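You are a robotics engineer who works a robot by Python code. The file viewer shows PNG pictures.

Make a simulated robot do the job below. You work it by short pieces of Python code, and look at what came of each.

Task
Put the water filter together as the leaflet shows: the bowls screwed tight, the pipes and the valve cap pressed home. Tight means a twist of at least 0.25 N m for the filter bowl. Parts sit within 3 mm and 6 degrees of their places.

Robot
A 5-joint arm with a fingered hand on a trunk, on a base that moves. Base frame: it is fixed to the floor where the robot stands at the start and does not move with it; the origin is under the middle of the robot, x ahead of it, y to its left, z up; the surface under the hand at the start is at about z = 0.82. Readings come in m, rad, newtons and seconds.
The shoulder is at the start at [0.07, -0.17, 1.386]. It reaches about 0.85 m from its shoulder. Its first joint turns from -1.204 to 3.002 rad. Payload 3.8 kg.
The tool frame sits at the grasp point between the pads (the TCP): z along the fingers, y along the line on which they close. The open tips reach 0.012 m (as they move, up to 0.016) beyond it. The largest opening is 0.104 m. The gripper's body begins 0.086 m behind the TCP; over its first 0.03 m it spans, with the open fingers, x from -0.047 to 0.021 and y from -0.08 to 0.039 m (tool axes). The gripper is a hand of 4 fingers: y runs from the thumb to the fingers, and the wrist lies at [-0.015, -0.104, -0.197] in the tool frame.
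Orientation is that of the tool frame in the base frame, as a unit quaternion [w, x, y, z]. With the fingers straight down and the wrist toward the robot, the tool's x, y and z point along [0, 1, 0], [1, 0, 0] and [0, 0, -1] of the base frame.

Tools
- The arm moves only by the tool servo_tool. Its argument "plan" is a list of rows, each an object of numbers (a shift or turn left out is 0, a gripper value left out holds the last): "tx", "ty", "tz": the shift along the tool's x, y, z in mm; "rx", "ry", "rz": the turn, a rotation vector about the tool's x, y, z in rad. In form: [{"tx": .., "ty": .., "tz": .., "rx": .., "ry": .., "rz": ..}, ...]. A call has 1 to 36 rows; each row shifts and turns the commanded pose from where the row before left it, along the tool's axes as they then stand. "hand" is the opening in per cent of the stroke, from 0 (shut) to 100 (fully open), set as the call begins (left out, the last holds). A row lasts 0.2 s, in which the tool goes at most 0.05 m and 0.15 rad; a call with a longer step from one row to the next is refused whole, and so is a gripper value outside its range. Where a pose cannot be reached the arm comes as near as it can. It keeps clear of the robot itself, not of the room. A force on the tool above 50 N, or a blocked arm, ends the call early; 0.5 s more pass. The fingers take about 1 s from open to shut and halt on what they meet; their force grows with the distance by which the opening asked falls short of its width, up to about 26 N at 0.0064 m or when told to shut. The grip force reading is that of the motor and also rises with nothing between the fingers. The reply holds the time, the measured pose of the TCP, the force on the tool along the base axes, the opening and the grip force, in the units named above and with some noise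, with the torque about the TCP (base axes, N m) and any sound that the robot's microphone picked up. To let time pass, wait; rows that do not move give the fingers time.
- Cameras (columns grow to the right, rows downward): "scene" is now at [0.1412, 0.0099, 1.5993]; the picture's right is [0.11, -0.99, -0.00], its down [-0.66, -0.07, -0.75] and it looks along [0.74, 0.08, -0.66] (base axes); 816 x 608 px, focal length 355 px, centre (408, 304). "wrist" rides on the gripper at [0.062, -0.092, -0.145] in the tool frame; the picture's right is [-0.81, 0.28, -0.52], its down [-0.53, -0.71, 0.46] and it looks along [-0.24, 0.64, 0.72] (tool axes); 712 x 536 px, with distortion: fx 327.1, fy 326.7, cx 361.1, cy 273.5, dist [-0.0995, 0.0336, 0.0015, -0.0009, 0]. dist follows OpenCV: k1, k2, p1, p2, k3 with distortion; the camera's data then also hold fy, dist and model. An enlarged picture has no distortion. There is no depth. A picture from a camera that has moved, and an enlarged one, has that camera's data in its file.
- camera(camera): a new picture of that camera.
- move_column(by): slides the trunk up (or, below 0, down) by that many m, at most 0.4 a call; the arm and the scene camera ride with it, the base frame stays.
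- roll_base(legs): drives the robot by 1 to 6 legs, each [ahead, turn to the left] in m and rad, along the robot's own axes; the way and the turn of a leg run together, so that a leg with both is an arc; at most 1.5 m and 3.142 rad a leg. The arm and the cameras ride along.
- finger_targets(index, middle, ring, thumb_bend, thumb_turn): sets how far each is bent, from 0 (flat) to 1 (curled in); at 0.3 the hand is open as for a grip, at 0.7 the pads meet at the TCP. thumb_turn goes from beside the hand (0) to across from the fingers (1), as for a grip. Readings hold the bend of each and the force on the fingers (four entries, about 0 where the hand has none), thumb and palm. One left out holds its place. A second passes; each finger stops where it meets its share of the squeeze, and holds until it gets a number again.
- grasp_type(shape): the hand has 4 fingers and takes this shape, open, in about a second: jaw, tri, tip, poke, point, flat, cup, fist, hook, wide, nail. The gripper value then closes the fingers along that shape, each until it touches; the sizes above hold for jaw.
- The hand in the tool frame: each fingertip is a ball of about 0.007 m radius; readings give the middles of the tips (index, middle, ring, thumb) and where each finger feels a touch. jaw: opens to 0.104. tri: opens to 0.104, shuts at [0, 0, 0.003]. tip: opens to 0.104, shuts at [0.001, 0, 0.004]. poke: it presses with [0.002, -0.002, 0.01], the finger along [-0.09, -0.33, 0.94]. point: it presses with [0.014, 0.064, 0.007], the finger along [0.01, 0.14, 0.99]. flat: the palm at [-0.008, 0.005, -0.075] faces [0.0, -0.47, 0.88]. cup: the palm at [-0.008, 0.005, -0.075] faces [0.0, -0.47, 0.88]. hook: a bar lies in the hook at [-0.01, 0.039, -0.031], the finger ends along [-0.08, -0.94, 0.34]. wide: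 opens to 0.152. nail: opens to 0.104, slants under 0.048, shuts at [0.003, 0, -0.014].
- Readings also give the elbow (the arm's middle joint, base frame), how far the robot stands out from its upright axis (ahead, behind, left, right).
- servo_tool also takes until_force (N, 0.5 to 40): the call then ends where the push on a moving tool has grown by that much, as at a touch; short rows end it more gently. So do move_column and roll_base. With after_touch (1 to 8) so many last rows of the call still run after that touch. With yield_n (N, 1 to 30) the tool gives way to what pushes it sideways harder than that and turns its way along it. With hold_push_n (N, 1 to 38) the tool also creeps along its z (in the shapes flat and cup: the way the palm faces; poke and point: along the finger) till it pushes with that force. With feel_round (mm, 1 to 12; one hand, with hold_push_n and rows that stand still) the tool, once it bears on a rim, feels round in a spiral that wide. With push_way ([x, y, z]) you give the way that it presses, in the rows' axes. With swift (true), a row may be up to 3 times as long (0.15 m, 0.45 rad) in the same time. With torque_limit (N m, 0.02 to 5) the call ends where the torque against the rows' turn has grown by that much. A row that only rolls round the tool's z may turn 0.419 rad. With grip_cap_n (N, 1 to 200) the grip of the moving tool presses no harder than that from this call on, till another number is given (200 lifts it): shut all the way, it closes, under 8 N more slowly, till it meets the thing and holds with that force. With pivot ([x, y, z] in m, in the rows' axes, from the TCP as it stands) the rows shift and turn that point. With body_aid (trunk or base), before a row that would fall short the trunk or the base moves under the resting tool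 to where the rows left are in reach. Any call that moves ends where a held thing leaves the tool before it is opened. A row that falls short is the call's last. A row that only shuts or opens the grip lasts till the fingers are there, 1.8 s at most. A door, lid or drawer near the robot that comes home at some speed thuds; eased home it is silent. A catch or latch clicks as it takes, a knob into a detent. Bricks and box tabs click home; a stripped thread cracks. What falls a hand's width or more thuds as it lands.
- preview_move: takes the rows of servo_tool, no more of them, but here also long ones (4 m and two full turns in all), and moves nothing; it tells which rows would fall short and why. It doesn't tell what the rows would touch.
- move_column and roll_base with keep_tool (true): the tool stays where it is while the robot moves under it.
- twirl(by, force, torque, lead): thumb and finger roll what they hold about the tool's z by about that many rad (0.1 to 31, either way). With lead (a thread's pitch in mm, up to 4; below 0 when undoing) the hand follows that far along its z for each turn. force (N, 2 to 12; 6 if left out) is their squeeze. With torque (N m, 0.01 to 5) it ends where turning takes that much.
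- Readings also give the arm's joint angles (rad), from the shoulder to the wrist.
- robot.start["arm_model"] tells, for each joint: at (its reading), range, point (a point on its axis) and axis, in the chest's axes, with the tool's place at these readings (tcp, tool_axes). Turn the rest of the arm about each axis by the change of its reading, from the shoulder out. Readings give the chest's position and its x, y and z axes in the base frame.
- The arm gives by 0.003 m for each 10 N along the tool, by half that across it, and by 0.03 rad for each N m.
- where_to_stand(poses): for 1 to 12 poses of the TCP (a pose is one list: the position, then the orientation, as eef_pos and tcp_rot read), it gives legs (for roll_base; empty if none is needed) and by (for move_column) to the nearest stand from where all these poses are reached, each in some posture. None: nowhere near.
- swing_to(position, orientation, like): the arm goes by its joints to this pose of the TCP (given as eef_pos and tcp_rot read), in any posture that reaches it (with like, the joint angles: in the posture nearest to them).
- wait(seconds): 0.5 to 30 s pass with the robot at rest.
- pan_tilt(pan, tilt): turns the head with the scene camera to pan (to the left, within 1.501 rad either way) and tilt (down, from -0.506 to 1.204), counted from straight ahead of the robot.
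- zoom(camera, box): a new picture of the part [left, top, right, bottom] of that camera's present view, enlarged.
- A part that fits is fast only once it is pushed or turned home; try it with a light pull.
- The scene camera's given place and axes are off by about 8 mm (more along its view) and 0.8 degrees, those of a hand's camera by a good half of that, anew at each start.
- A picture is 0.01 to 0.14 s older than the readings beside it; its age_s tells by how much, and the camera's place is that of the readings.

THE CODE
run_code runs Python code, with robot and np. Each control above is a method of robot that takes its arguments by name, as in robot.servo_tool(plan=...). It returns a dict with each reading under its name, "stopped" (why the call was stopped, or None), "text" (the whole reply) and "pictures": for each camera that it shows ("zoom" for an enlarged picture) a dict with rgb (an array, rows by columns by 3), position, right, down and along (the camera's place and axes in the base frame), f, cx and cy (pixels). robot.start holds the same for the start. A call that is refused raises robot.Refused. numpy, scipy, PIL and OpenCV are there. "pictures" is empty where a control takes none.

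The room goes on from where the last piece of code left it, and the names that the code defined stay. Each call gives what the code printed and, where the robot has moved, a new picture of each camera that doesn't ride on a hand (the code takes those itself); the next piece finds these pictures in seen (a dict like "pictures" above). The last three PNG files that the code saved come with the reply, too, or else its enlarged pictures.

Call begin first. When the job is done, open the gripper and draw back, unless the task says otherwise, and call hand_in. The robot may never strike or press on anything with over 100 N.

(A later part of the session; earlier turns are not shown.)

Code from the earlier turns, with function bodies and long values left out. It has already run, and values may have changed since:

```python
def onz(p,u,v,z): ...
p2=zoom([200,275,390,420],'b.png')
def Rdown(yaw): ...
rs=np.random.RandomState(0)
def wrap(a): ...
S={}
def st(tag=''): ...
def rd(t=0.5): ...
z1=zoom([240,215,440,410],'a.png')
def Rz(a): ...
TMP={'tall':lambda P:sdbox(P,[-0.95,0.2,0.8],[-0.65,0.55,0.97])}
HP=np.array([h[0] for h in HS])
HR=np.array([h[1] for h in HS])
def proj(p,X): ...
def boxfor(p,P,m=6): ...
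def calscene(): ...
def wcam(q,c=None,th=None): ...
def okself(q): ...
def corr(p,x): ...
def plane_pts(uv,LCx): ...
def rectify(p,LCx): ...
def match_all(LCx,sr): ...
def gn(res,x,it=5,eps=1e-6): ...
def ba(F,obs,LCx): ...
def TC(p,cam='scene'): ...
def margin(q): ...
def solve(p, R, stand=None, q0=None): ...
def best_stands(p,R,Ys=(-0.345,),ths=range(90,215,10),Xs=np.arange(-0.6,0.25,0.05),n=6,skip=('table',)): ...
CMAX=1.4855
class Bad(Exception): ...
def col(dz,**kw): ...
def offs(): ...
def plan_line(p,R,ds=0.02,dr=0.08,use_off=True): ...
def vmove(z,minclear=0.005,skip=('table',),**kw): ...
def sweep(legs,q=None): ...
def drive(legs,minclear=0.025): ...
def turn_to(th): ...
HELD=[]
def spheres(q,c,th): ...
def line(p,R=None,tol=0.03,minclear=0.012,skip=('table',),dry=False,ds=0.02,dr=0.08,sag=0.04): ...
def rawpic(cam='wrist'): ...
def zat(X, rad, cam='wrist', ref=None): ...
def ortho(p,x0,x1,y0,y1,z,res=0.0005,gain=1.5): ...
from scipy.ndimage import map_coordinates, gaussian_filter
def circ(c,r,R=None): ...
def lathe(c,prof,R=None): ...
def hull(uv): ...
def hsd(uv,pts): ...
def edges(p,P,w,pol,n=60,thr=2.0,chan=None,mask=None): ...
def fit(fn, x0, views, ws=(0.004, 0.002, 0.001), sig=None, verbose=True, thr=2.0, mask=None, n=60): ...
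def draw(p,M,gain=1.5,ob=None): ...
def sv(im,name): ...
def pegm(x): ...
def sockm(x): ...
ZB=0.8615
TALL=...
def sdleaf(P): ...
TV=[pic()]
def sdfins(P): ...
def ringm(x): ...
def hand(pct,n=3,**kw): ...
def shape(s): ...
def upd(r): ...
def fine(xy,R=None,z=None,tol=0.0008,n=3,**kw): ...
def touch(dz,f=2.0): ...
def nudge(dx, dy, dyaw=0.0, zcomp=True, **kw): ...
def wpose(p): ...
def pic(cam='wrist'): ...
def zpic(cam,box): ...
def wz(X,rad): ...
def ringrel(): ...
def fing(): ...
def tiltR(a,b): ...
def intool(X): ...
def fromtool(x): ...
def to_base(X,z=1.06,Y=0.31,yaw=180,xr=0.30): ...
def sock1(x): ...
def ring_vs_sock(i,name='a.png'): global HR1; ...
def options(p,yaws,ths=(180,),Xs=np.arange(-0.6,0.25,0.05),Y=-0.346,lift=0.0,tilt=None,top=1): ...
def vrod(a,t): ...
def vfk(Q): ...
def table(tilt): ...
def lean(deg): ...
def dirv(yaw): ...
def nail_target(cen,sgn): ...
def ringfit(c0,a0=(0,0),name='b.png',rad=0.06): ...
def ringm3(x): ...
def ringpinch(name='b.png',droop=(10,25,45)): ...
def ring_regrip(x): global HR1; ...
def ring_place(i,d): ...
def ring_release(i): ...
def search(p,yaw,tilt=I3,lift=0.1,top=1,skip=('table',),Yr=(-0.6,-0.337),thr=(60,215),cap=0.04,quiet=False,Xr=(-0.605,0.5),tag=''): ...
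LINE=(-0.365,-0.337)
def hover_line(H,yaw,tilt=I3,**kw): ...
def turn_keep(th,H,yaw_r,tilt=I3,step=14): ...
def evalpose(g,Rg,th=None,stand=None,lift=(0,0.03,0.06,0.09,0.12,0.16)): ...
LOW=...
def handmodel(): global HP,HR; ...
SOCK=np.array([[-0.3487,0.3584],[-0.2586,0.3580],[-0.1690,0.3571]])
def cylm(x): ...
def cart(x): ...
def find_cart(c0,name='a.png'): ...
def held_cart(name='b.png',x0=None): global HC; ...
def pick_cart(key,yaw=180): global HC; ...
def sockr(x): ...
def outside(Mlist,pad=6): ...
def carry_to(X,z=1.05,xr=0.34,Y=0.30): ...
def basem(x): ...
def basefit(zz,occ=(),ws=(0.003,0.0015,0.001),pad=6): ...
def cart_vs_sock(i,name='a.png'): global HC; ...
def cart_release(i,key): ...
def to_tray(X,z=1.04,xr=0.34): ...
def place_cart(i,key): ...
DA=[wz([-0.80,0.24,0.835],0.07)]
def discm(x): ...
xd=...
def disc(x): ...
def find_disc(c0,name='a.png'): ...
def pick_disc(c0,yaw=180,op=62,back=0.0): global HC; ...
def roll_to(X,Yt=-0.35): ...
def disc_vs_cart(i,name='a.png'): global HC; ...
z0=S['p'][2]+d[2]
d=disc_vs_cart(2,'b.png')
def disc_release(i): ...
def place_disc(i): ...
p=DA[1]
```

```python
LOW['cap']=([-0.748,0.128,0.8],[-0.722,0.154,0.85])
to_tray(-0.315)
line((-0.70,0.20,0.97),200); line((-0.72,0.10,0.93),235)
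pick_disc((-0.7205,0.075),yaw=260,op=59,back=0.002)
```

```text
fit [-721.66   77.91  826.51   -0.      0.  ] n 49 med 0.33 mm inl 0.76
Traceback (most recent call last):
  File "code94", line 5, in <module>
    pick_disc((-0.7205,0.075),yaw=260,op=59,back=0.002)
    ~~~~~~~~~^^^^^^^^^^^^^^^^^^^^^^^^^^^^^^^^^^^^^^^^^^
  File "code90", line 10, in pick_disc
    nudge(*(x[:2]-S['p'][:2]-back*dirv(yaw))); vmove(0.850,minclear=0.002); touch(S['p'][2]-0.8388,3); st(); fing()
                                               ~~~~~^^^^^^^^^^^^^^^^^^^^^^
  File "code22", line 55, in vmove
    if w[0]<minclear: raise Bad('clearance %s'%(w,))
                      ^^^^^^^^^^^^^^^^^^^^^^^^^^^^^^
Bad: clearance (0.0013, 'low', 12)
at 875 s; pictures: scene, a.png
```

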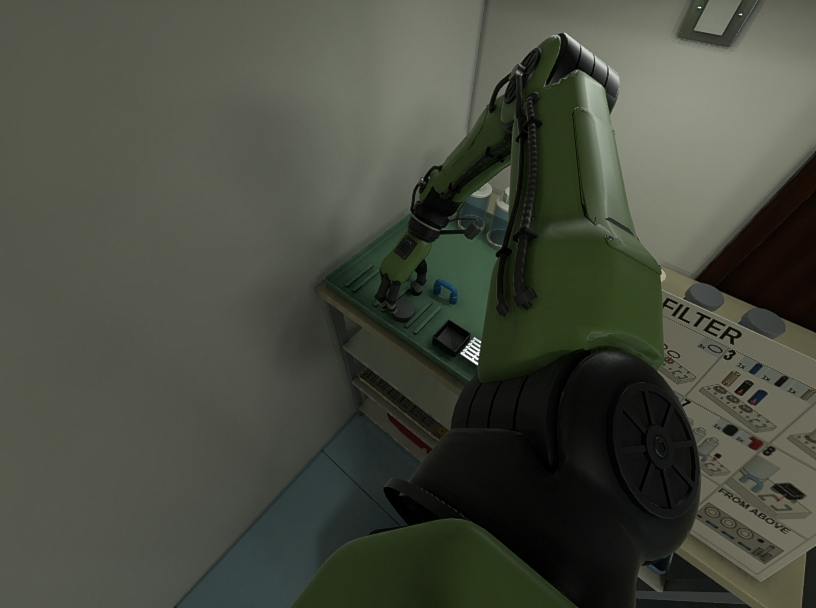

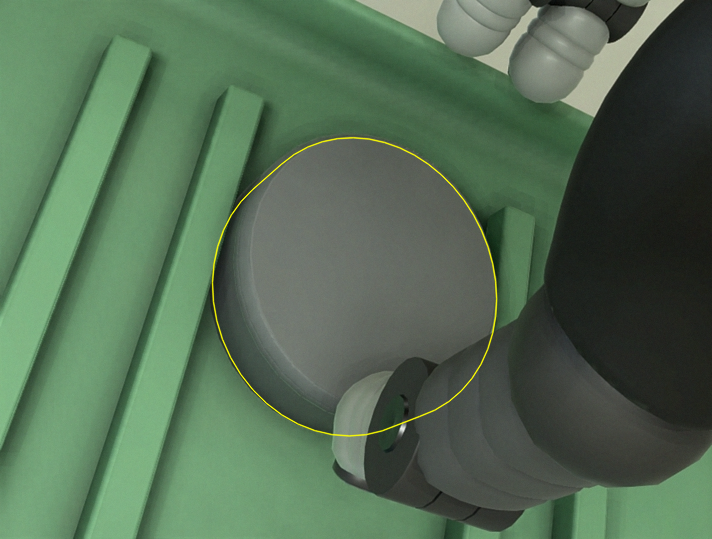

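```python
touch(S['p'][2]-0.8388,2.5); st(); fing()
if S['p'][2]<0.8415:
    hand(0,8,grip_cap_n=9); st(); fing(); HC=intool([*S['p'][:2],0.8265]); col(0.04); rd(); st()
    HELD[:]=[(np.array([0.018*np.cos(a),0.018*np.sin(a),0.004]),0.009) for a in np.arange(6)*np.pi/3]
    zz=wz(S['p'],0.05); x=fit(disc,np.r_[fromtool(HC),0,0],[zz],sig=[.005,.005,.001,.03,.03],thr=1.0); HC=intool(x[:3]); print(HC*1000); sv(draw(zz,disc(x),2),'b.png')
```

```text
p [-720.7   79.4  839.9] yaw -99.5 tilt 0.2 F [0.3, -0.3, 0.3] T [0.03, 0.02, -0.03] open 0.0607 gf 0.1 | chest [-0.324 -0.349  1.203] th -179.6 q [-1.05  2.06  1.4   0.9   0.83] 
  touch [None, [-0.0081, 0.0568, -0.005], None, None] ff [0.0, 0.9, 0.0, 0.0, 0.0, 0.1] tips [[8.3, 37.5, 4.6], [-9.1, 38.5, 3.6], [-24.5, -7.7, -55.1], [-0.3, -38.9, 3.0]]
 p [-721.    79.   839.9] yaw -99.5 tilt 0.2 F [0.15, -0.07, 0.06] T [-0.03, -0.03, -0.03] open 0.0478 gf 8.8 | chest [-0.324 -0.349  1.203] th -179.6 q [-1.05  2.06  1.4   0.9   0.83] 
  touch [[0.007, 0.0253, 0.0037], [-0.0081, 0.0261, 0.0032], None, [-0.0001, -0.0263, 0.0019]] ff [4.2, 4.4, 0.0, 0.0, 8.4, 0.0] tips [[9.2, 29.3, 4.0], [-9.0, 31.5, 3.9], [-25.0, -4.9, -65.3], [-0.2, -31.6, 2.7]]
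 p [-721.5   80.4  879.5] yaw -99.3 tilt 0.2 F [0.19, -0.2, 0.23] T [0.0, 0.0, 0.02] open 0.0478 gf 8.6 | chest [-0.324 -0.351  1.241] th -179.6 q [-1.04  2.06  1.4   0.91  0.83] 
fit [-721.33   81.99  866.12   -3.28    1.83] n 35 med 0.18 mm inl 0.80
[-0.1383 -1.6309 13.3778]
at 882 s; pictures: scene, b.png
```

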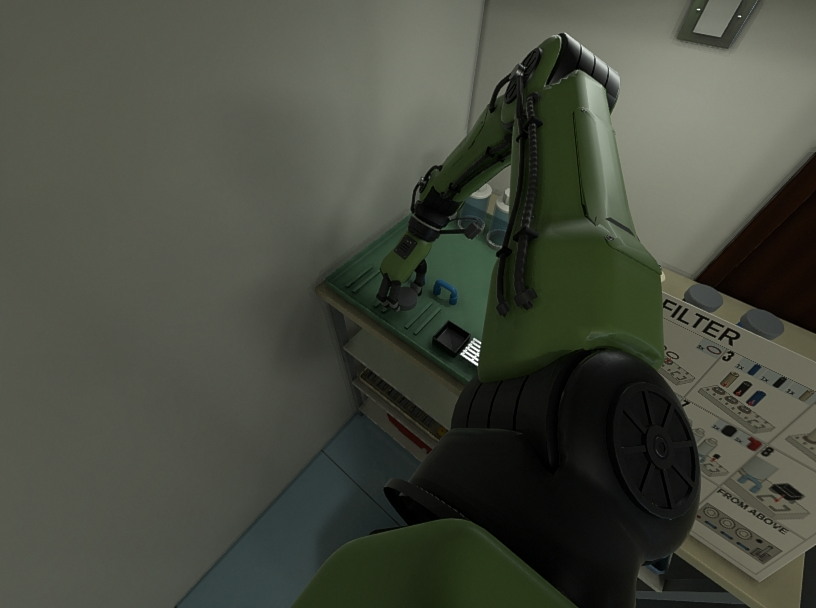

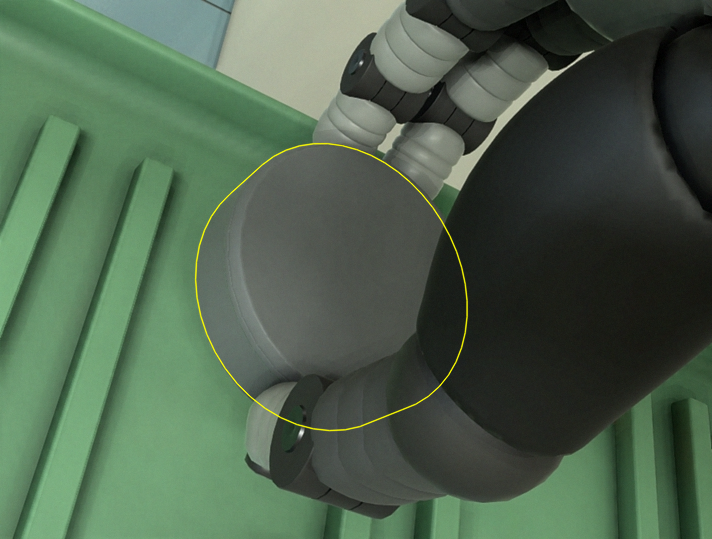

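```python
vmove(0.97); line((-0.70,0.18,1.0),210)
carry_to(SOCK[0,0],z=1.05,xr=0.34); place_disc(0); st()
```

```text
fit [-349.68  360.22  996.53    0.04    0.93] n 34 med 0.15 mm inl 0.88
fit [-348.82  358.59  861.5    -0.17    0.02] n 36 med 0.22 mm inl 0.86
HC [-0.1447 -1.7044 13.3666] top-part [  0.8571  -1.6141 -25.034 ]
fit [-348.64  356.31  980.22    0.17    0.83] n 31 med 0.21 mm inl 0.77
fit [-349.35  358.62  861.5    -0.05    0.02] n 27 med 0.08 mm inl 0.81
HC [ 0.3445 -2.2067 13.3761] top-part [-0.7156  2.3147 -8.722 ]
 p [-351.4  360.3  972.4] yaw -179.9 tilt 0.2 F [-1.3, -0.1, 0.2] T [0.05, 0.02, 0.04] open 0.047 gf 9.2 | chest [-0.007 -0.349  1.309] th -179.9 q [-0.92  1.66  0.8   0.77  1.67] STOP:the force on the tool changed by as much as was asked; the commanded pose is now the measured one
sunk 12.977979444040333
 p [-352.5  359.8  971. ] yaw -179.9 tilt 0.2 F [-0.9, -0.3, 2.1] T [-0.02, -0.01, 0.0] open 0.0472 gf 9.0 | chest [-0.007 -0.349  1.309] th -179.9 q [-0.92  1.66  0.81  0.76  1.66] STOP:the force on the tool changed by as much as was asked; the commanded pose is now the measured one
fit [-349.36  358.9   959.91    1.89    2.42] n 52 med 0.13 mm inl 0.94
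 p [-352.3  359.7 1014.4] yaw 180.0 tilt 0.2 F [-0.04, 0.37, -0.02] T [0.01, 0.02, -0.01] open 0.0638 gf 0.0 | chest [-0.007 -0.348  1.35 ] th -179.9 q [-0.92  1.66  0.8   0.77  1.67]
at 915 s; pictures: scene, a.png, c.png
```

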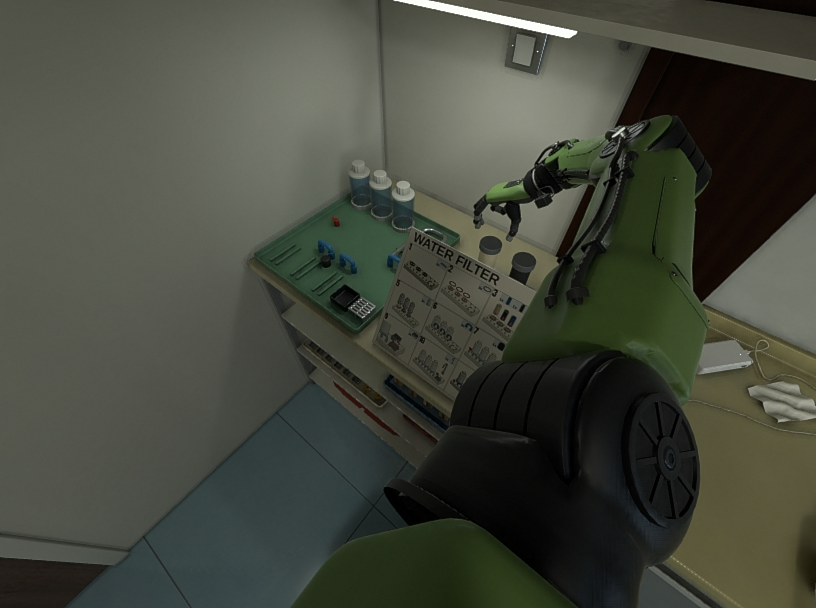

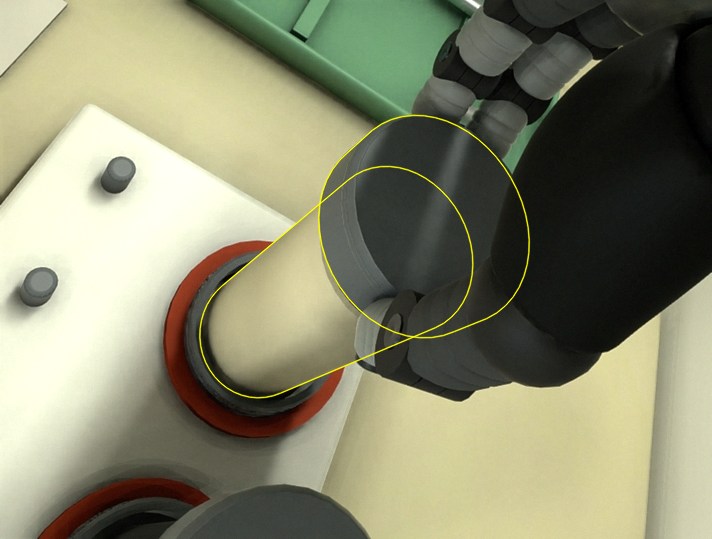

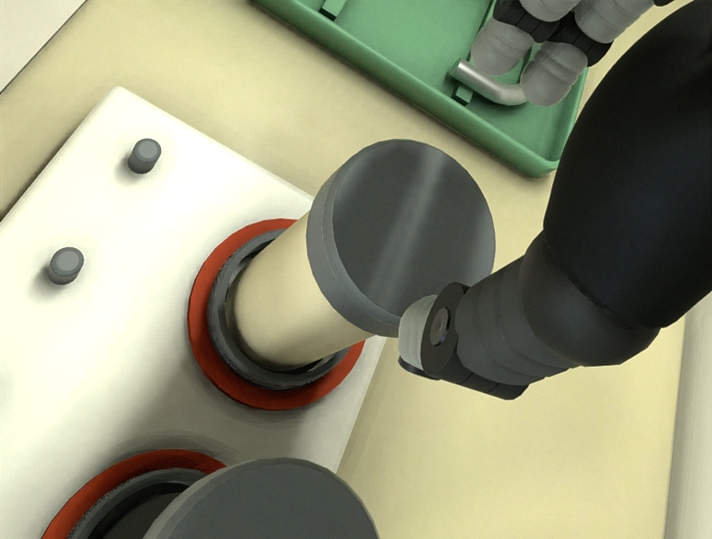

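```python
hand(50,4)
for i in range(3):
    for yaw in (140,155,170): search((*SOCK[i],1.0),yaw,lift=0.135,Yr=LINE,tag='sock%d'%i,skip=('table','tall'))
for X in (-0.67,-0.76,-0.847):
    for yaw in (140,155,170): search((X,0.412,0.966),yaw,lift=0.06,Yr=LINE,tag='bowl%.2f'%X,skip=('table','tall'))
to_tray(-0.30); line((-0.60,0.36,1.02),170); rd(); r0=pic(); BW=[wz([-0.69,0.412,0.90],0.095)]
sv(draw(r0,[]),'a.png'); sv(draw(BW[0],[]),'b.png')
```

```text
sock0 140 arm=0.049 hand=(0.051, 'shelf', 27) X=-0.221 Y=-0.346 cz=1.34 th=145 sv=0.108 q=[-0.96  2.08  1.5   0.01  2.15]
sock0 155 arm=0.035 hand=(0.035, 'shelf', 27) X=-0.432 Y=-0.346 cz=1.35 th=135 sv=0.102 q=[-0.9   1.84  1.26  0.53  1.57]
sock0 170 arm=0.016 hand=(0.023, 'shelf', 27) X=-0.409 Y=-0.344 cz=1.35 th=140 sv=0.099 q=[-0.92  1.8   1.14  0.75  1.38]
sock1 140 arm=0.049 hand=(0.052, 'shelf', 27) X=-0.131 Y=-0.346 cz=1.34 th=145 sv=0.108 q=[-0.96  2.08  1.5   0.01  2.15]
sock1 155 arm=0.035 hand=(0.035, 'shelf', 27) X=-0.342 Y=-0.347 cz=1.35 th=135 sv=0.102 q=[-0.9   1.84  1.26  0.53  1.57]
sock1 170 arm=0.016 hand=(0.023, 'shelf', 27) X=-0.318 Y=-0.345 cz=1.35 th=140 sv=0.099 q=[-0.92  1.8   1.14  0.75  1.38]
sock2 140 arm=0.05 hand=(0.052, 'shelf', 27) X=-0.041 Y=-0.347 cz=1.34 th=145 sv=0.108 q=[-0.96  2.08  1.5   0.01  2.15]
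sock2 155 arm=0.035 hand=(0.036, 'shelf', 27) X=-0.252 Y=-0.348 cz=1.35 th=135 sv=0.102 q=[-0.9   1.84  1.26  0.53  1.57]
sock2 170 arm=0.017 hand=(0.024, 'shelf', 27) X=-0.229 Y=-0.345 cz=1.35 th=140 sv=0.099 q=[-0.92  1.8   1.14  0.75  1.38]
bowl-0.67 140 arm=0.079 hand=(0.106, 'low', 12) X=-0.6 Y=-0.339 cz=1.41 th=165 sv=0.102 q=[-0.93  1.42  1.02  0.29  1.77]
bowl-0.67 155 arm=0.07 hand=(0.105, 'low', 12) X=-0.541 Y=-0.338 cz=1.39 th=170 sv=0.099 q=[-0.92  1.43  0.9   0.51  1.64]
bowl-0.67 170 arm=0.067 hand=(0.105, 'low', 12) X=-0.56 Y=-0.343 cz=1.31 th=160 sv=0.085 q=[-0.92  1.69  0.9   0.78  1.55]
bowl-0.76 140 arm=0.073 hand=(0.113, 'shelf', 27) X=-0.591 Y=-0.339 cz=1.34 th=160 sv=0.099 q=[-1.    1.8   1.2   0.16  2.09]
bowl-0.76 155 arm=0.072 hand=(0.11, 'shelf', 27) X=-0.589 Y=-0.34 cz=1.39 th=175 sv=0.097 q=[-0.92  1.41  0.84  0.52  1.69]
bowl-0.76 170 arm=0.067 hand=(0.11, 'shelf', 27) X=-0.579 Y=-0.34 cz=1.31 th=165 sv=0.084 q=[-0.92  1.7   0.9   0.72  1.63]
bowl-0.85 140 arm=0.075 hand=(0.055, 'wall', 3) X=-0.603 Y=-0.34 cz=1.33 th=165 sv=0.096 q=[-1.05  1.87  1.14  0.16  2.23]
bowl-0.85 155 arm=0.073 hand=(0.051, 'wall', 3) X=-0.601 Y=-0.342 cz=1.35 th=175 sv=0.091 q=[-0.96  1.58  0.9   0.46  1.86]
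bowl-0.85 170 arm=0.072 hand=(0.05, 'wall', 3) X=-0.568 Y=-0.338 cz=1.3 th=175 sv=0.076 q=[-0.93  1.67  0.78  0.74  1.74]
at 931 s; pictures: scene, a.png, b.png
```

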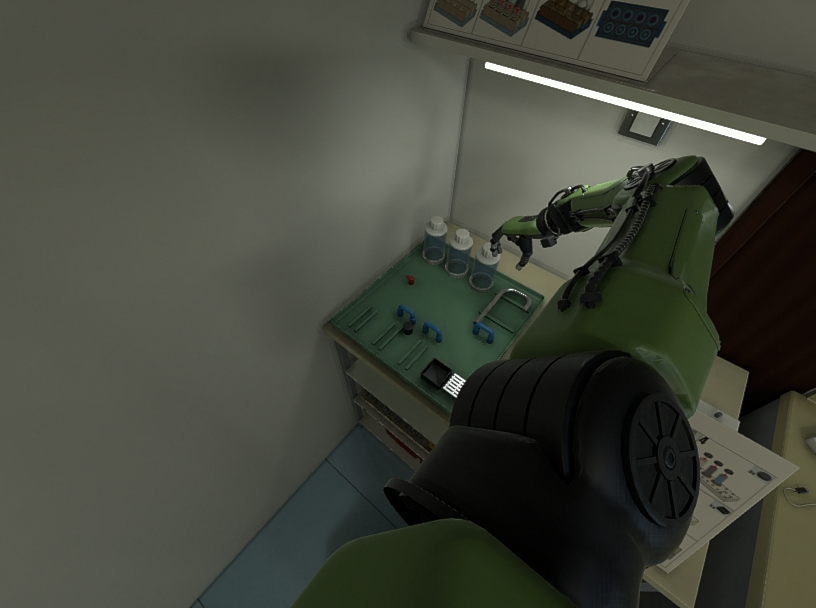

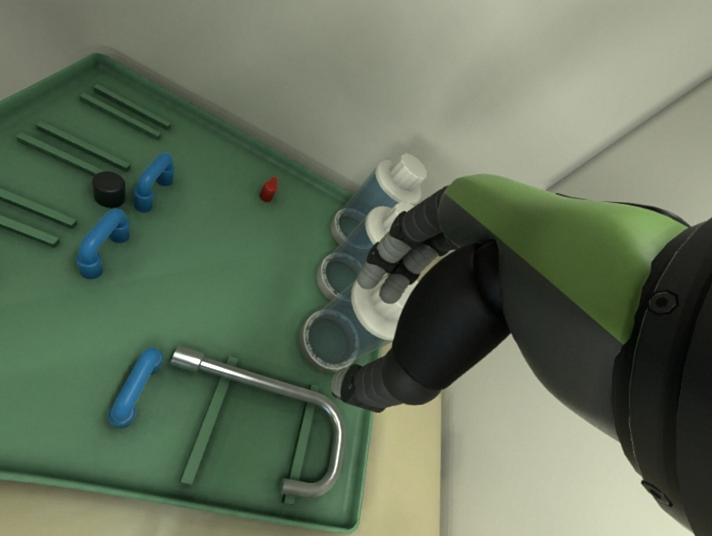

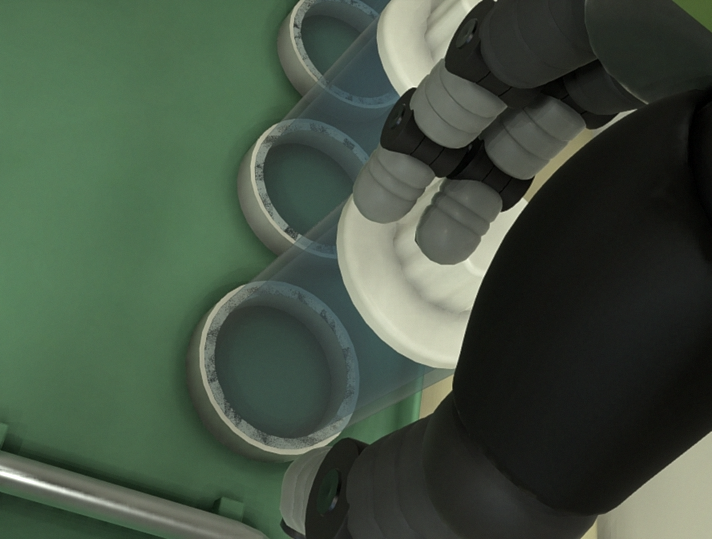

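```python
line((-0.60,0.28,1.04),175); rd()
sc=pic('scene'); SB=zat([-0.76,0.412,0.90],0.13,'scene',sc)
def bowlall(x):
    rf,hf,rl,zl0,zl1,rk,zk=x[6:13]; M=[]
    for i in range(3):
        c=[x[2*i],x[2*i+1],0.8265]
        M+=[(lathe(c,[(rf,0),(rf,hf)]),-1),(lathe(c,[(rl,zl0),(rl,zl1-0.002),(rl-0.002,zl1)]),-1),(lathe(c,[(rk,zl1),(rk,zk-0.001),(rk-0.001,zk)]),0)]
    return M
xb=fit(bowlall,[-0.8474,0.4122,-0.7603,0.413,-0.6703,0.412,0.0355,0.012,0.033,0.12,0.128,0.018,0.151],[SB,TC(z1),TC(p2),BW[0],TV[1]],ws=(0.005,0.003,0.0015,0.001))
sv(draw(SB,bowlall(xb),1.3),'a.png'); sv(draw(SB,[],1.3),'b.png'); sv(draw(BW[0],bowlall(xb),1.3),'c.png')
```

```text
fit [-852.8   417.67 -762.78  417.05 -672.61  416.52   35.45   14.6    33.15  115.08  124.64   18.99  150.03] n 1353 med 0.33 mm inl 0.67
at 937 s; pictures: scene, a.png, b.png, c.png
```

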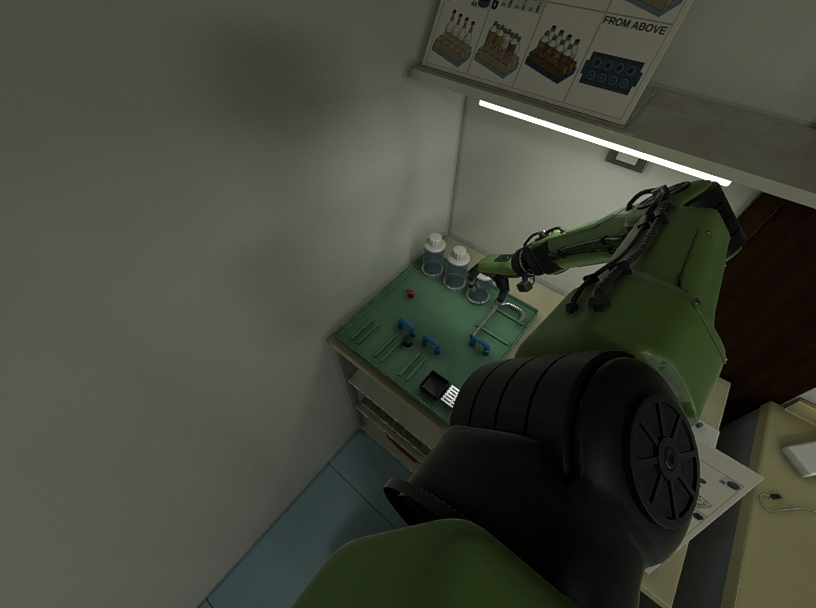

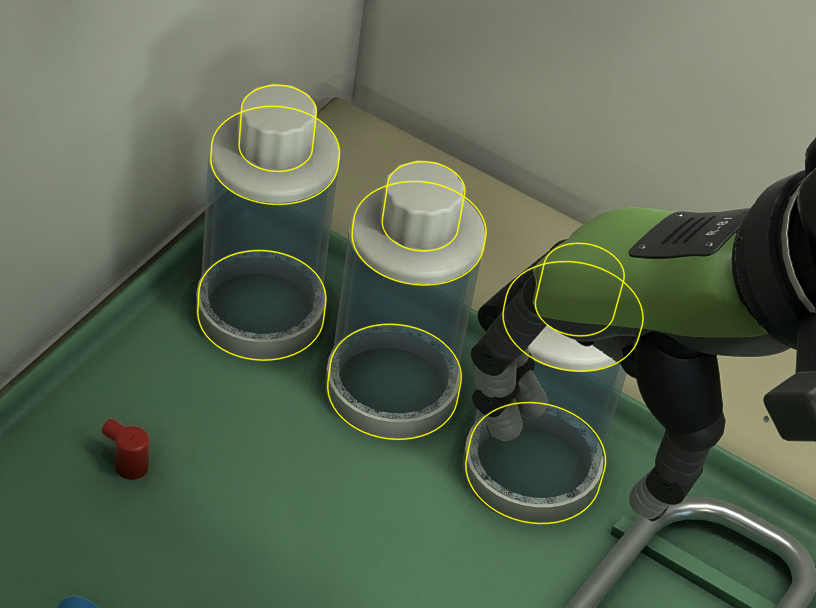

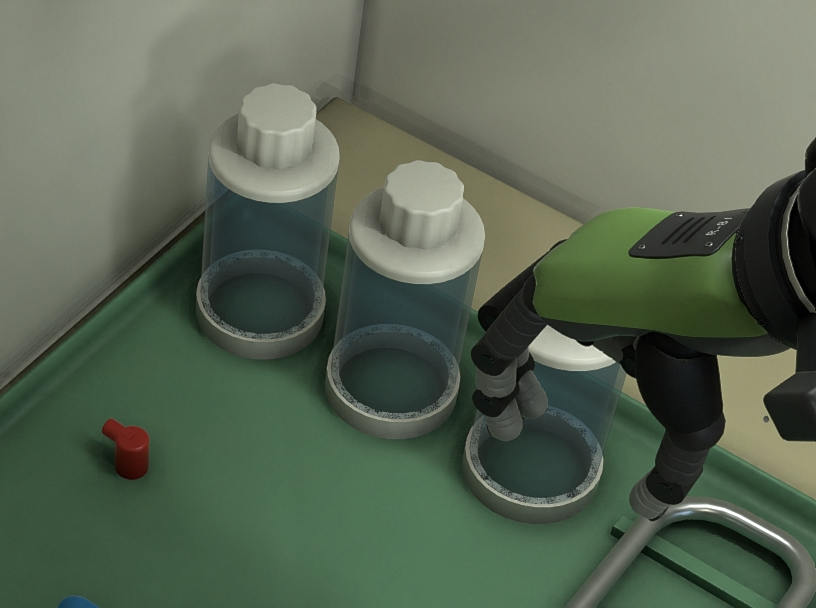

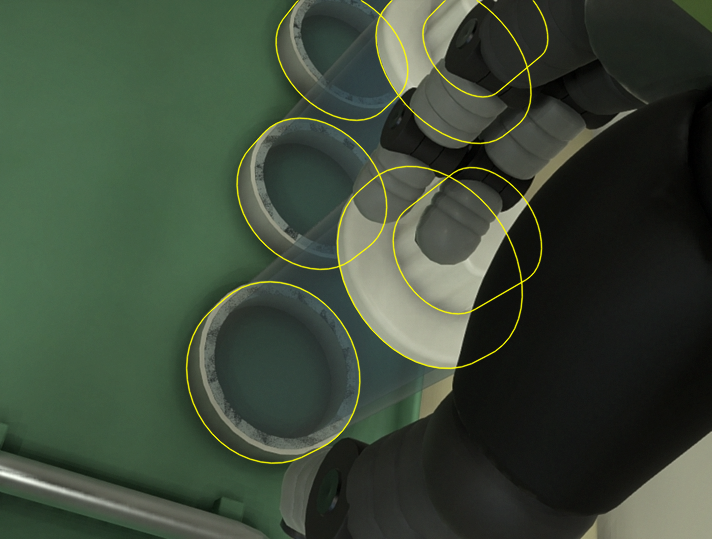

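```python
for k,i in (('bowl1',0),('bowl2',1),('bowl3',2)): TALL[k]=((xb[2*i],xb[2*i+1]),0.036,0.978)
tl=TMP.pop('tall')
for yaw in (150,160,170):
    for xr in (0.38,0.42,0.46):
        print(yaw,xr,evalpose(np.r_[SOCK[0],1.0],Rdown(np.radians(yaw)),180,(SOCK[0,0]+xr,-0.35),lift=(0,0.06,0.128)))
for yaw in (150,160):
    for xr in (0.2,0.26,0.32):
        print('pick',yaw,xr,evalpose(np.r_[-0.6726,0.4165,0.967],Rdown(np.radians(yaw)),180,(-0.6726+xr,-0.35),lift=(0,0.05)))
TMP['tall']=tl
```

```text
150 0.38 ((0.0436, 'shelf', 30), 0.093, 1.37, array([-1.05,  1.76,  1.04,  0.22,  2.2 ]))
150 0.42 ((0.0455, 'shelf', 29), 0.087, 1.34, array([-1.09,  1.87,  0.97,  0.28,  2.32]))
150 0.46 None
160 0.38 ((0.0322, 'shelf', 30), 0.089, 1.36, array([-0.99,  1.73,  0.97,  0.39,  2.02]))
160 0.42 ((0.0347, 'shelf', 30), 0.08, 1.32, array([-1.01,  1.84,  0.91,  0.45,  2.13]))
160 0.46 ((0.0362, 'shelf', 29), 0.066, 1.28, array([-1.04,  1.95,  0.8 ,  0.54,  2.24]))
170 0.38 ((0.0226, 'shelf', 30), 0.081, 1.33, array([-0.95,  1.73,  0.88,  0.58,  1.87]))
170 0.42 ((0.0259, 'shelf', 30), 0.069, 1.29, array([-0.96,  1.84,  0.81,  0.65,  1.98]))
170 0.46 ((0.0298, 'shelf', 29), 0.046, 1.23, array([-0.98,  1.96,  0.68,  0.78,  2.1 ]))
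pick 150 0.2 ((0.088, 'shelf', 31), 0.092, 1.39, array([-0.93,  1.38,  0.74,  0.52,  1.8 ]))
pick 150 0.26 ((0.0882, 'shelf', 32), 0.087, 1.36, array([-0.97,  1.51,  0.8 ,  0.47,  1.94]))
pick 150 0.32 ((0.0919, 'shelf', 31), 0.079, 1.32, array([-1.02,  1.66,  0.79,  0.47,  2.1 ]))
pick 160 0.2 ((0.0869, 'shelf', 31), 0.083, 1.36, array([-0.92,  1.4 ,  0.64,  0.72,  1.68]))
pick 160 0.26 ((0.0879, 'shelf', 32), 0.078, 1.33, array([-0.94,  1.52,  0.69,  0.67,  1.8 ]))
pick 160 0.32 ((0.0927, 'shelf', 31), 0.068, 1.29, array([-0.97,  1.66,  0.68,  0.68,  1.94]))
at 937 s; pictures: none, as the robot has not moved
```

```python
def bowl(x):
    R=tiltR(x[3],x[4])
    return [(lathe(x[:3],[(0.0354,0),(0.0354,0.0146)],R),0),(lathe(x[:3],[(0.0331,0.115),(0.0331,0.1226),(0.0311,0.1246)],R),-1)]
def handmask(p,c):
    P=S['p']+HP@S['R'].T; d=(P-p['position'])@p['along']; k=(d>0.03); k[25:]=False
    uv=proj(p,P[k]); r=HR[k]*p['f']/d[k]*1.15
    return (np.linalg.norm(c[:,None]-uv[None],axis=-1)>r).all(1)
def find_bowl(c0,name='a.png'):
    rd(); zz=wz([c0[0],c0[1],0.91],0.085)
    x=fit(bowl,[c0[0],c0[1],0.8265,0,0],[zz],sig=[.01,.01,.0005,.001,.001],ws=(0.005,0.003,0.002,0.001),thr=1.5,mask=handmask); sv(draw(zz,bowl(x),1.5),name); return x
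def pick_bowl(key,yaw=158):
    global HC
    c0=TALL[key][0]; hand(50,4); line((c0[0],c0[1]-0.06,1.02),yaw); line((c0[0],c0[1],1.015),yaw); TALL.pop(key); vmove(0.998); x=find_bowl(c0)
    d=x[:2]-S['p'][:2]+0.002*dirv(yaw); print(d); nudge(*d)
    touch(S['p'][2]-0.9665,3); st()
    if S['p'][2]>0.970: raise Bad('touched')
    hand(0,8,grip_cap_n=14); rd(); st(); fing(); HC=intool([*S['p'][:2],0.8265]); col(0.03); rd(); st()
    HELD[:]=[(np.array([0,0,z]),0.0356) for z in np.linspace(0.04,HC[2]-0.033,4)]+[(np.array([0.029*np.cos(a),0.029*np.sin(a),HC[2]-0.007]),0.007) for a in np.arange(8)*np.pi/4]
    zz=wz(S['p']-[0,0,0.06],0.085); x=fit(bowl,np.r_[fromtool(HC),0,0],[zz],sig=[.005,.005,.001,.04,.04],ws=(0.005,0.003,0.002,0.001),thr=1.5,mask=handmask); HC=intool(x[:3]); print(HC*1000); sv(draw(zz,bowl(x),1.5),'b.png')
roll_to(-0.40); pick_bowl('bowl3')
```

```text
fit [-672.81  413.94  826.5    -0.      0.02] n 60 med 0.18 mm inl 0.85
[-0.0015 -0.0021]
 p [-676.1  414.5  966.6] yaw 158.0 tilt 0.1 F [-0.2, 0.5, 0.4] T [0.01, 0.01, -0.05] open 0.0513 gf 0.1 | chest [-0.401 -0.351  1.332] th -179.6 q [-0.96  1.54  0.72  0.62  1.86] 
 p [-676.   414.6  966.5] yaw 158.0 tilt 0.1 F [-0.17, 0.63, 0.47] T [0.03, 0.0, 0.0] open 0.0323 gf 13.9 | chest [-0.401 -0.351  1.332] th -179.6 q [-0.96  1.54  0.72  0.62  1.86] 
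  touch [[0.0058, 0.0172, 0.0041], [-0.0068, 0.019, 0.0039], None, [0.0005, -0.0202, 0.0035]] ff [5.1, 7.3, 0.0, 0.0, 13.0, 0.0] tips [[9.2, 22.2, 3.9], [-8.0, 22.8, 3.5], [-25.4, -3.7, -66.7], [0.7, -25.5, 2.3]]
 p [-675.9  415.   995.5] yaw 158.0 tilt 0.1 F [-0.26, 0.01, -1.17] T [-0.02, 0.01, -0.02] open 0.0319 gf 14.2 | chest [-0.402 -0.351  1.362] th -179.6 q [-0.96  1.54  0.72  0.62  1.86] 
fit [-678.    418.12  855.52   22.92   31.03] n 63 med 0.21 mm inl 0.87
[ -2.3389   3.2678 139.9773]
at 957 s; pictures: scene, a.png, b.png
```

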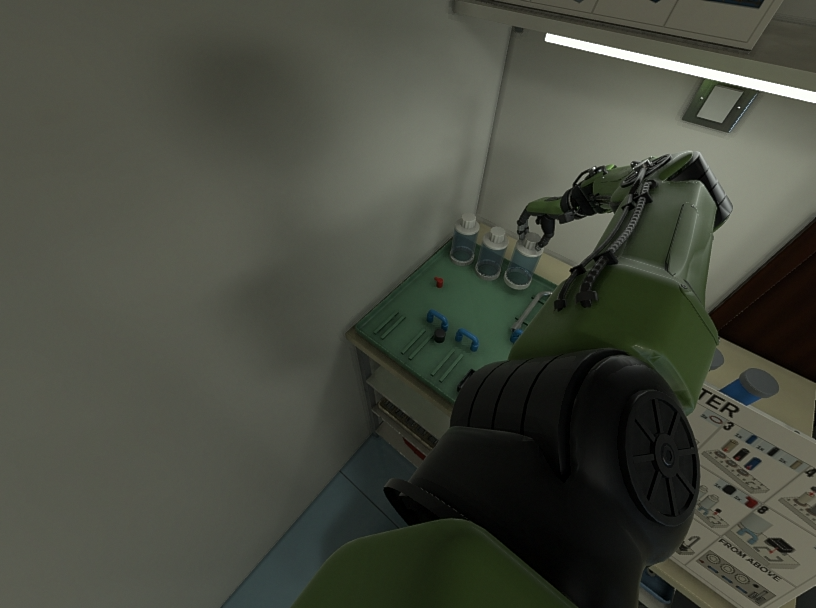

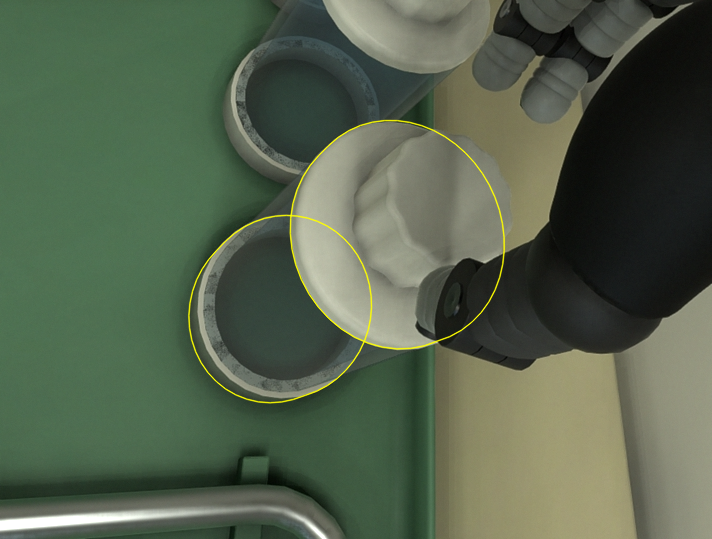

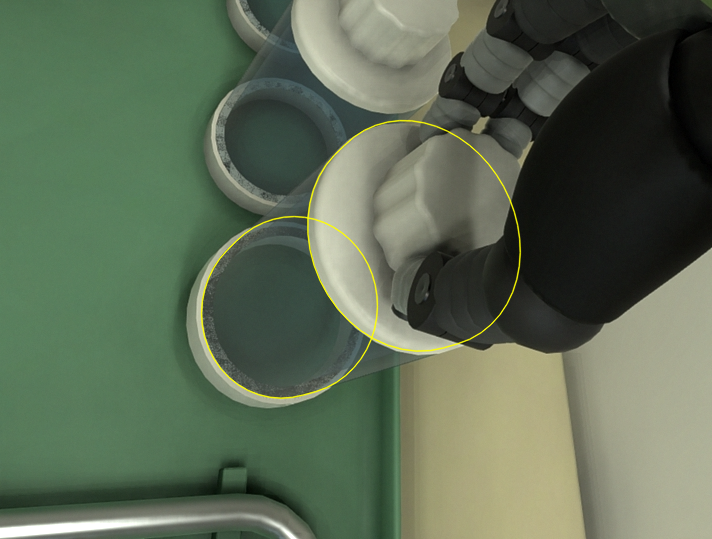

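```python
def bowl_r(x):
    R=tiltR(x[3],x[4])
    return [(lathe(x[:3],[(0.0354,0),(0.0354,0.0146)],R),-1),(lathe(x[:3],[(0.0331,0.115),(0.0331,0.1226),(0.0311,0.1246)],R),-1),(circ(x[:3]+R@[0,0,0.0146],x[5],R),1)]
zz=wz(S['p']-[0,0,0.06],0.085)
x=fit(bowl_r,np.r_[fromtool([0,-0.002,0.14]),0,0,0.033],[zz],sig=[.005,.005,.001,.04,.04,.003],ws=(0.004,0.003,0.002,0.001),thr=3,mask=handmask); HC=intool(x[:3]); print(HC*1000); sv(draw(zz,bowl_r(x),1.5),'b.png')
```

```text
fit [-674.38  412.41  855.68  -20.62    6.45   33.56] n 125 med 0.16 mm inl 0.90
[  1.6051  -2.2253 139.8222]
at 957 s; pictures: b.png
```

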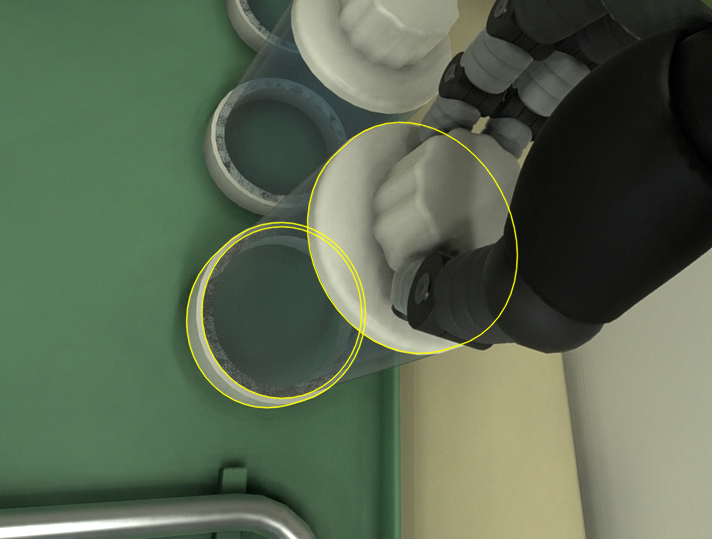

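```python
def bowl(x):
    R=tiltR(x[3],x[4])
    return [(lathe(x[:3],[(0.0354,0),(0.0354,0.0146)],R),0),(lathe(x[:3],[(0.0331,0.115),(0.0331,0.1226),(0.0311,0.1246)],R),0),(circ(x[:3]+R@[0,0,0.0146],0.03355,R),1)]
def held_bowl(zz):
    global HC
    x=fit(lambda x:bowl(x)[1:],np.r_[fromtool(HC),0,0],[zz],sig=[.005,.005,.0005,.04,.04],ws=(0.004,0.003,0.0015),thr=3,mask=handmask,verbose=False)
    x=fit(bowl,x,[zz],sig=[.005,.005,.0005,.04,.04],ws=(0.001,0.0008),thr=2,mask=handmask); HC=intool(x[:3]); return x
def carry_bowl(i):
    vmove(1.02); line((S['p'][0],0.31,1.03),158)
    if S['c'][0]<-0.41: roll_to(-0.38)
    line((S['c'][0]-0.43,0.31,1.06),158); vmove(1.135); st(); roll_to(SOCK[i,0]+0.42); st()
    print(line((*(SOCK[i]-(S['R']@HC)[:2]),1.135),158,tol=0.01,minclear=0.008)); st()
carry_bowl(2)
rd(); zz=wz(S['p']-[0,0,0.10],0.10); x=held_bowl(zz); print(HC*1000)
sv(draw(zz,bowl(x)+disc(np.r_[SOCK[2],0.9595,0,0]),1.5),'a.png'); sv(draw(zz,[],1.5),'b.png')
```

```text
Traceback (most recent call last):
  File "code102", line 14, in <module>
    carry_bowl(2)
    ~~~~~~~~~~^^^
  File "code102", line 12, in carry_bowl
    line((S['c'][0]-0.43,0.31,1.06),158); vmove(1.135); st(); roll_to(SOCK[i,0]+0.42); st()
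                                          ~~~~~^^^^^^^
  File "code22", line 53, in vmove
    if S['c'][2]+dz>CMAX+0.002: raise Bad('trunk too high')
                                ^^^^^^^^^^^^^^^^^^^^^^^^^^^
Bad: trunk too high
at 972 s; pictures: scene
```

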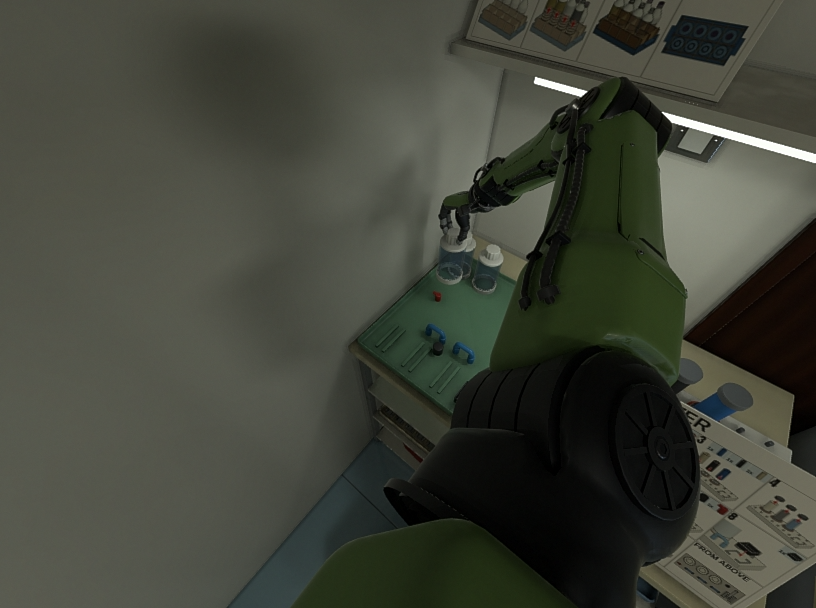

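```python
def carry_bowl2(i):
    roll_to(-0.25); vmove(min(1.135,S['p'][2]+CMAX-S['c'][2])); line((S['c'][0]-0.45,0.335,1.137),160,tol=0.02); st()
    roll_to(SOCK[i,0]+0.425); st()
    print(line((*(SOCK[i]-(S['R']@HC)[:2]),1.137),158,tol=0.01,minclear=0.008)); st()
carry_bowl2(2)
rd(); zz=wz(S['p']-[0,0,0.10],0.10); x=held_bowl(zz); print(HC*1000)
sv(draw(zz,bowl(x)+disc(np.r_[SOCK[2],0.9595,0,0]),1.5),'a.png'); sv(draw(zz,[],1.5),'b.png')
```

```text
p [-698.6  336.7 1136.8] yaw 160.0 tilt 0.5 F [0.3, 0.3, 0.2] T [0.01, -0.03, -0.02] open 0.0308 gf 13.4 | chest [-0.248 -0.349  1.46 ] th -179.6 q [-1.02  1.89  0.97  0.37  2.19] 
 p [-214.7  337.  1137. ] yaw 160.4 tilt 0.3 F [-0.1, -0.2, -0.7] T [-0.02, -0.01, -0.01] open 0.0308 gf 14.2 | chest [ 0.242 -0.343  1.461] th -179.0 q [-1.03  1.89  0.97  0.38  2.19] 
(0.0211, 'tall', 46)
 p [-171.2  360.6 1136.5] yaw 158.1 tilt 0.2 F [0.5, 0.1, -0.4] T [0.01, 0.03, 0.02] open 0.0315 gf 14.0 | chest [ 0.24  -0.343  1.481] th -179.0 q [-1.02  1.79  0.95  0.38  2.12] 
fit [-165.57  359.64  996.46   -2.51   -4.59] n 63 med 0.16 mm inl 0.89
[ -1.5571  -5.1213 139.8319]
at 988 s; pictures: scene, a.png, b.png
```

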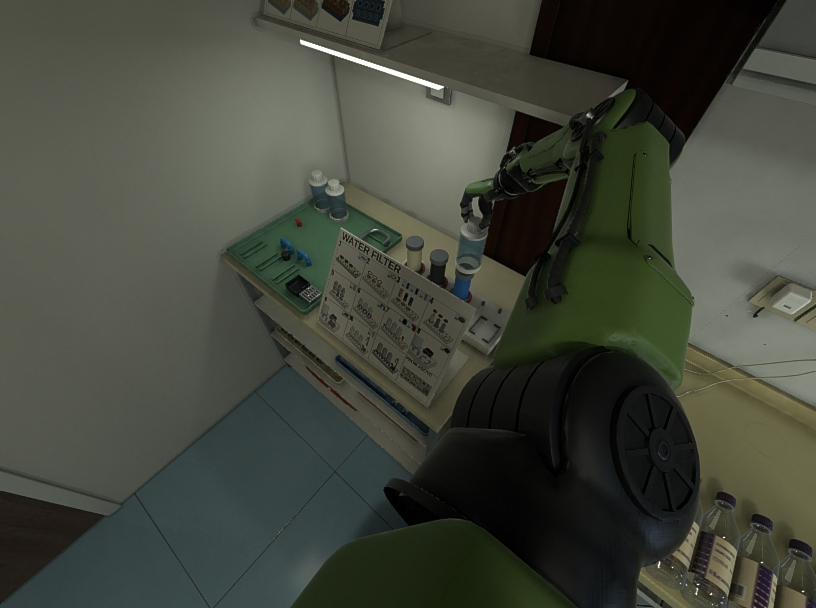

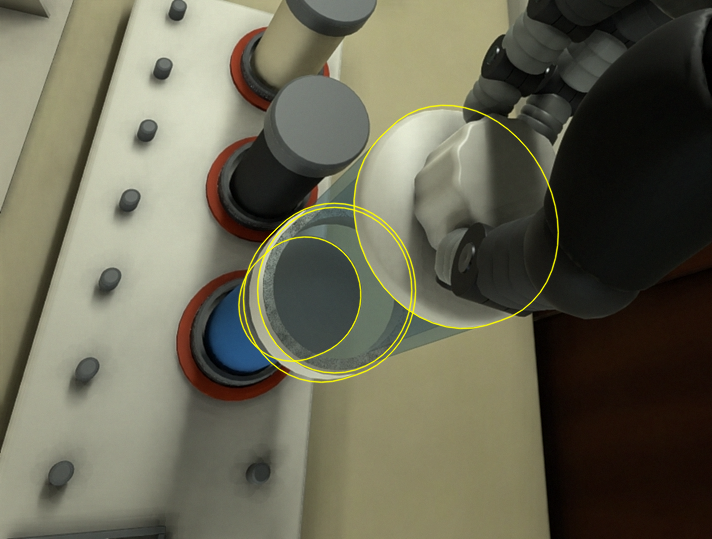

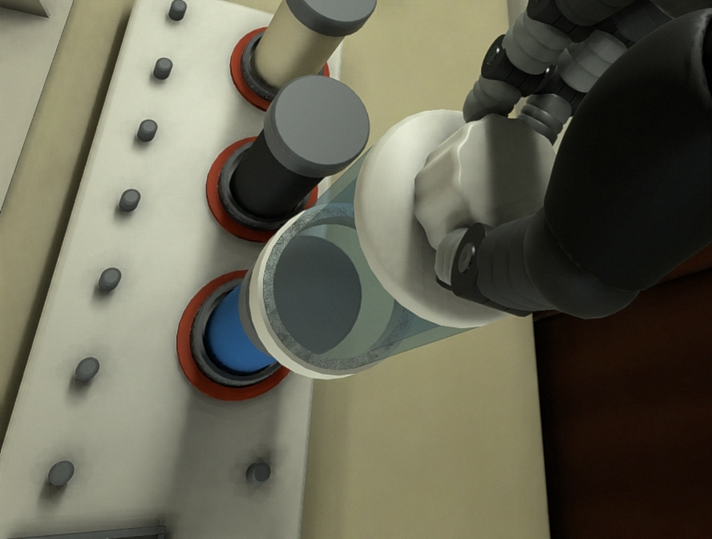

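```python
fing()
def held_bowl(zz,sz=0.01):
    global HC
    x=fit(lambda x:bowl(x)[1:],np.r_[fromtool(HC),0,0],[zz],sig=[.005,.005,sz,.04,.04],ws=(0.004,0.003,0.002,0.0015),thr=3,mask=handmask,verbose=False,n=100)
    x=fit(bowl,x,[zz],sig=[.005,.005,sz,.04,.04],ws=(0.001,0.0008),thr=2,mask=handmask,n=100); HC=intool(x[:3]); return x
x=held_bowl(zz); print(HC*1000); sv(draw(zz,bowl(x),1.5),'a.png')
```

```text
touch [[0.0059, 0.0158, 0.0031], [-0.0086, 0.0183, 0.0032], None, [0.0006, -0.0204, 0.0031]] ff [6.2, 7.5, 0.0, 0.1, 12.3, 0.1] tips [[7.6, 20.1, 3.6], [-9.0, 23.4, 2.5], [-25.4, -3.7, -66.7], [0.0, -24.7, 2.4]]
fit [-164.82  361.29  993.84    2.91  -15.56] n 129 med 0.16 mm inl 0.85
[ -3.3802  -5.1974 142.4507]
at 988 s; pictures: a.png
```

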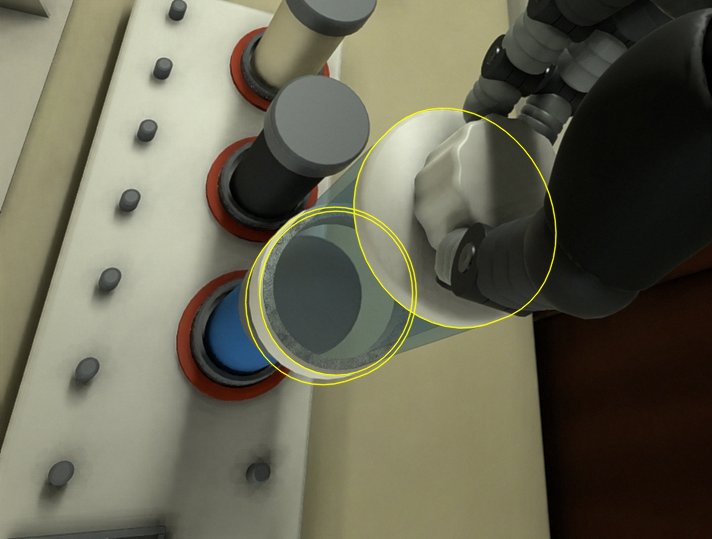

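```python
def escore(p,M,mask=None,n=120,cap=25):
    if 'sm' not in p: p['sm']=gaussian_filter(p['rgb'].astype(np.float32),(1.0,1.0,0))
    tot=0
    for m in M:
        uv=proj(p,m[0]); H,E,L,N=hull(uv); cs=np.r_[0,np.cumsum(L)]; s=(np.arange(n)+0.5)/n*cs[-1]; i=np.searchsorted(cs,s)-1
        c=H[i]+E[i]*((s-cs[i])/L[i])[:,None]; nn=N[i]
        a=np.stack([map_coordinates(p['sm'][...,k],[(c+1.2*nn)[:,1],(c+1.2*nn)[:,0]],order=1)-map_coordinates(p['sm'][...,k],[(c-1.2*nn)[:,1],(c-1.2*nn)[:,0]],order=1) for k in range(3)],-1)
        g=np.linalg.norm(a,axis=1)/1.7 if m[1]==0 else np.maximum(m[1]*(a@(np.ones(3)/3 if len(m)<3 else np.array(m[2],float))),0)
        g=np.minimum(g,cap)
        if mask is not None: g=g*mask(p,c)
        tot+=g.mean()
    return tot
def msfit(fn,x0,views,sig,spread,ws=(0.002,0.001,0.0007),n=10,mask=None,thr=2,npt=80):
    best=None
    for k in range(n):
        xi=np.array(x0,float)+(rs.randn(len(x0))*spread if k else 0)
        try: x=fit(fn,xi,views,sig=sig,ws=ws,thr=thr,mask=mask,verbose=False,n=npt)
        except Bad: continue
        sc=sum(escore(p,fn(x),mask) for p in views)
        if best is None or sc>best[0]: best=(sc,x)
    print('msfit',np.round(best[1]*1000,2),'score %.1f'%best[0]); return best[1]
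def bowl_b(x):
    # x: foot centre xyz, lid centre xy
    h=0.12; return bowl(np.r_[x[:3],-(x[4]-x[1])/h,(x[3]-x[0])/h])
def held_bowl(zz,n=10):
    global HC
    c0=fromtool(HC); l0=fromtool([0,-0.002,0.02])
    x=msfit(bowl_b,np.r_[c0,l0[:2]],[zz],[.005,.005,.003,.005,.005],np.array([0.002,0.002,0.001,0.0007,0.0007]),mask=handmask,n=n)
    HC=intool(x[:3]); return np.r_[x[:3],-(x[4]-x[1])/0.12,(x[3]-x[0])/0.12]
HC=np.array([0,-0.003,0.1405]); zz=wz(S['p']-[0,0,0.07],0.065); x=held_bowl(zz,16); print(HC*1000,np.degrees(x[3:])); sv(draw(zz,bowl(x),1.5),'a.png')
```

```text
msfit [-166.41  362.1   995.89 -168.39  359.4 ] score 26.8
[ -3.5317  -3.4232 140.4026] [ 1.2896 -0.9446]
at 988 s; pictures: a.png
```

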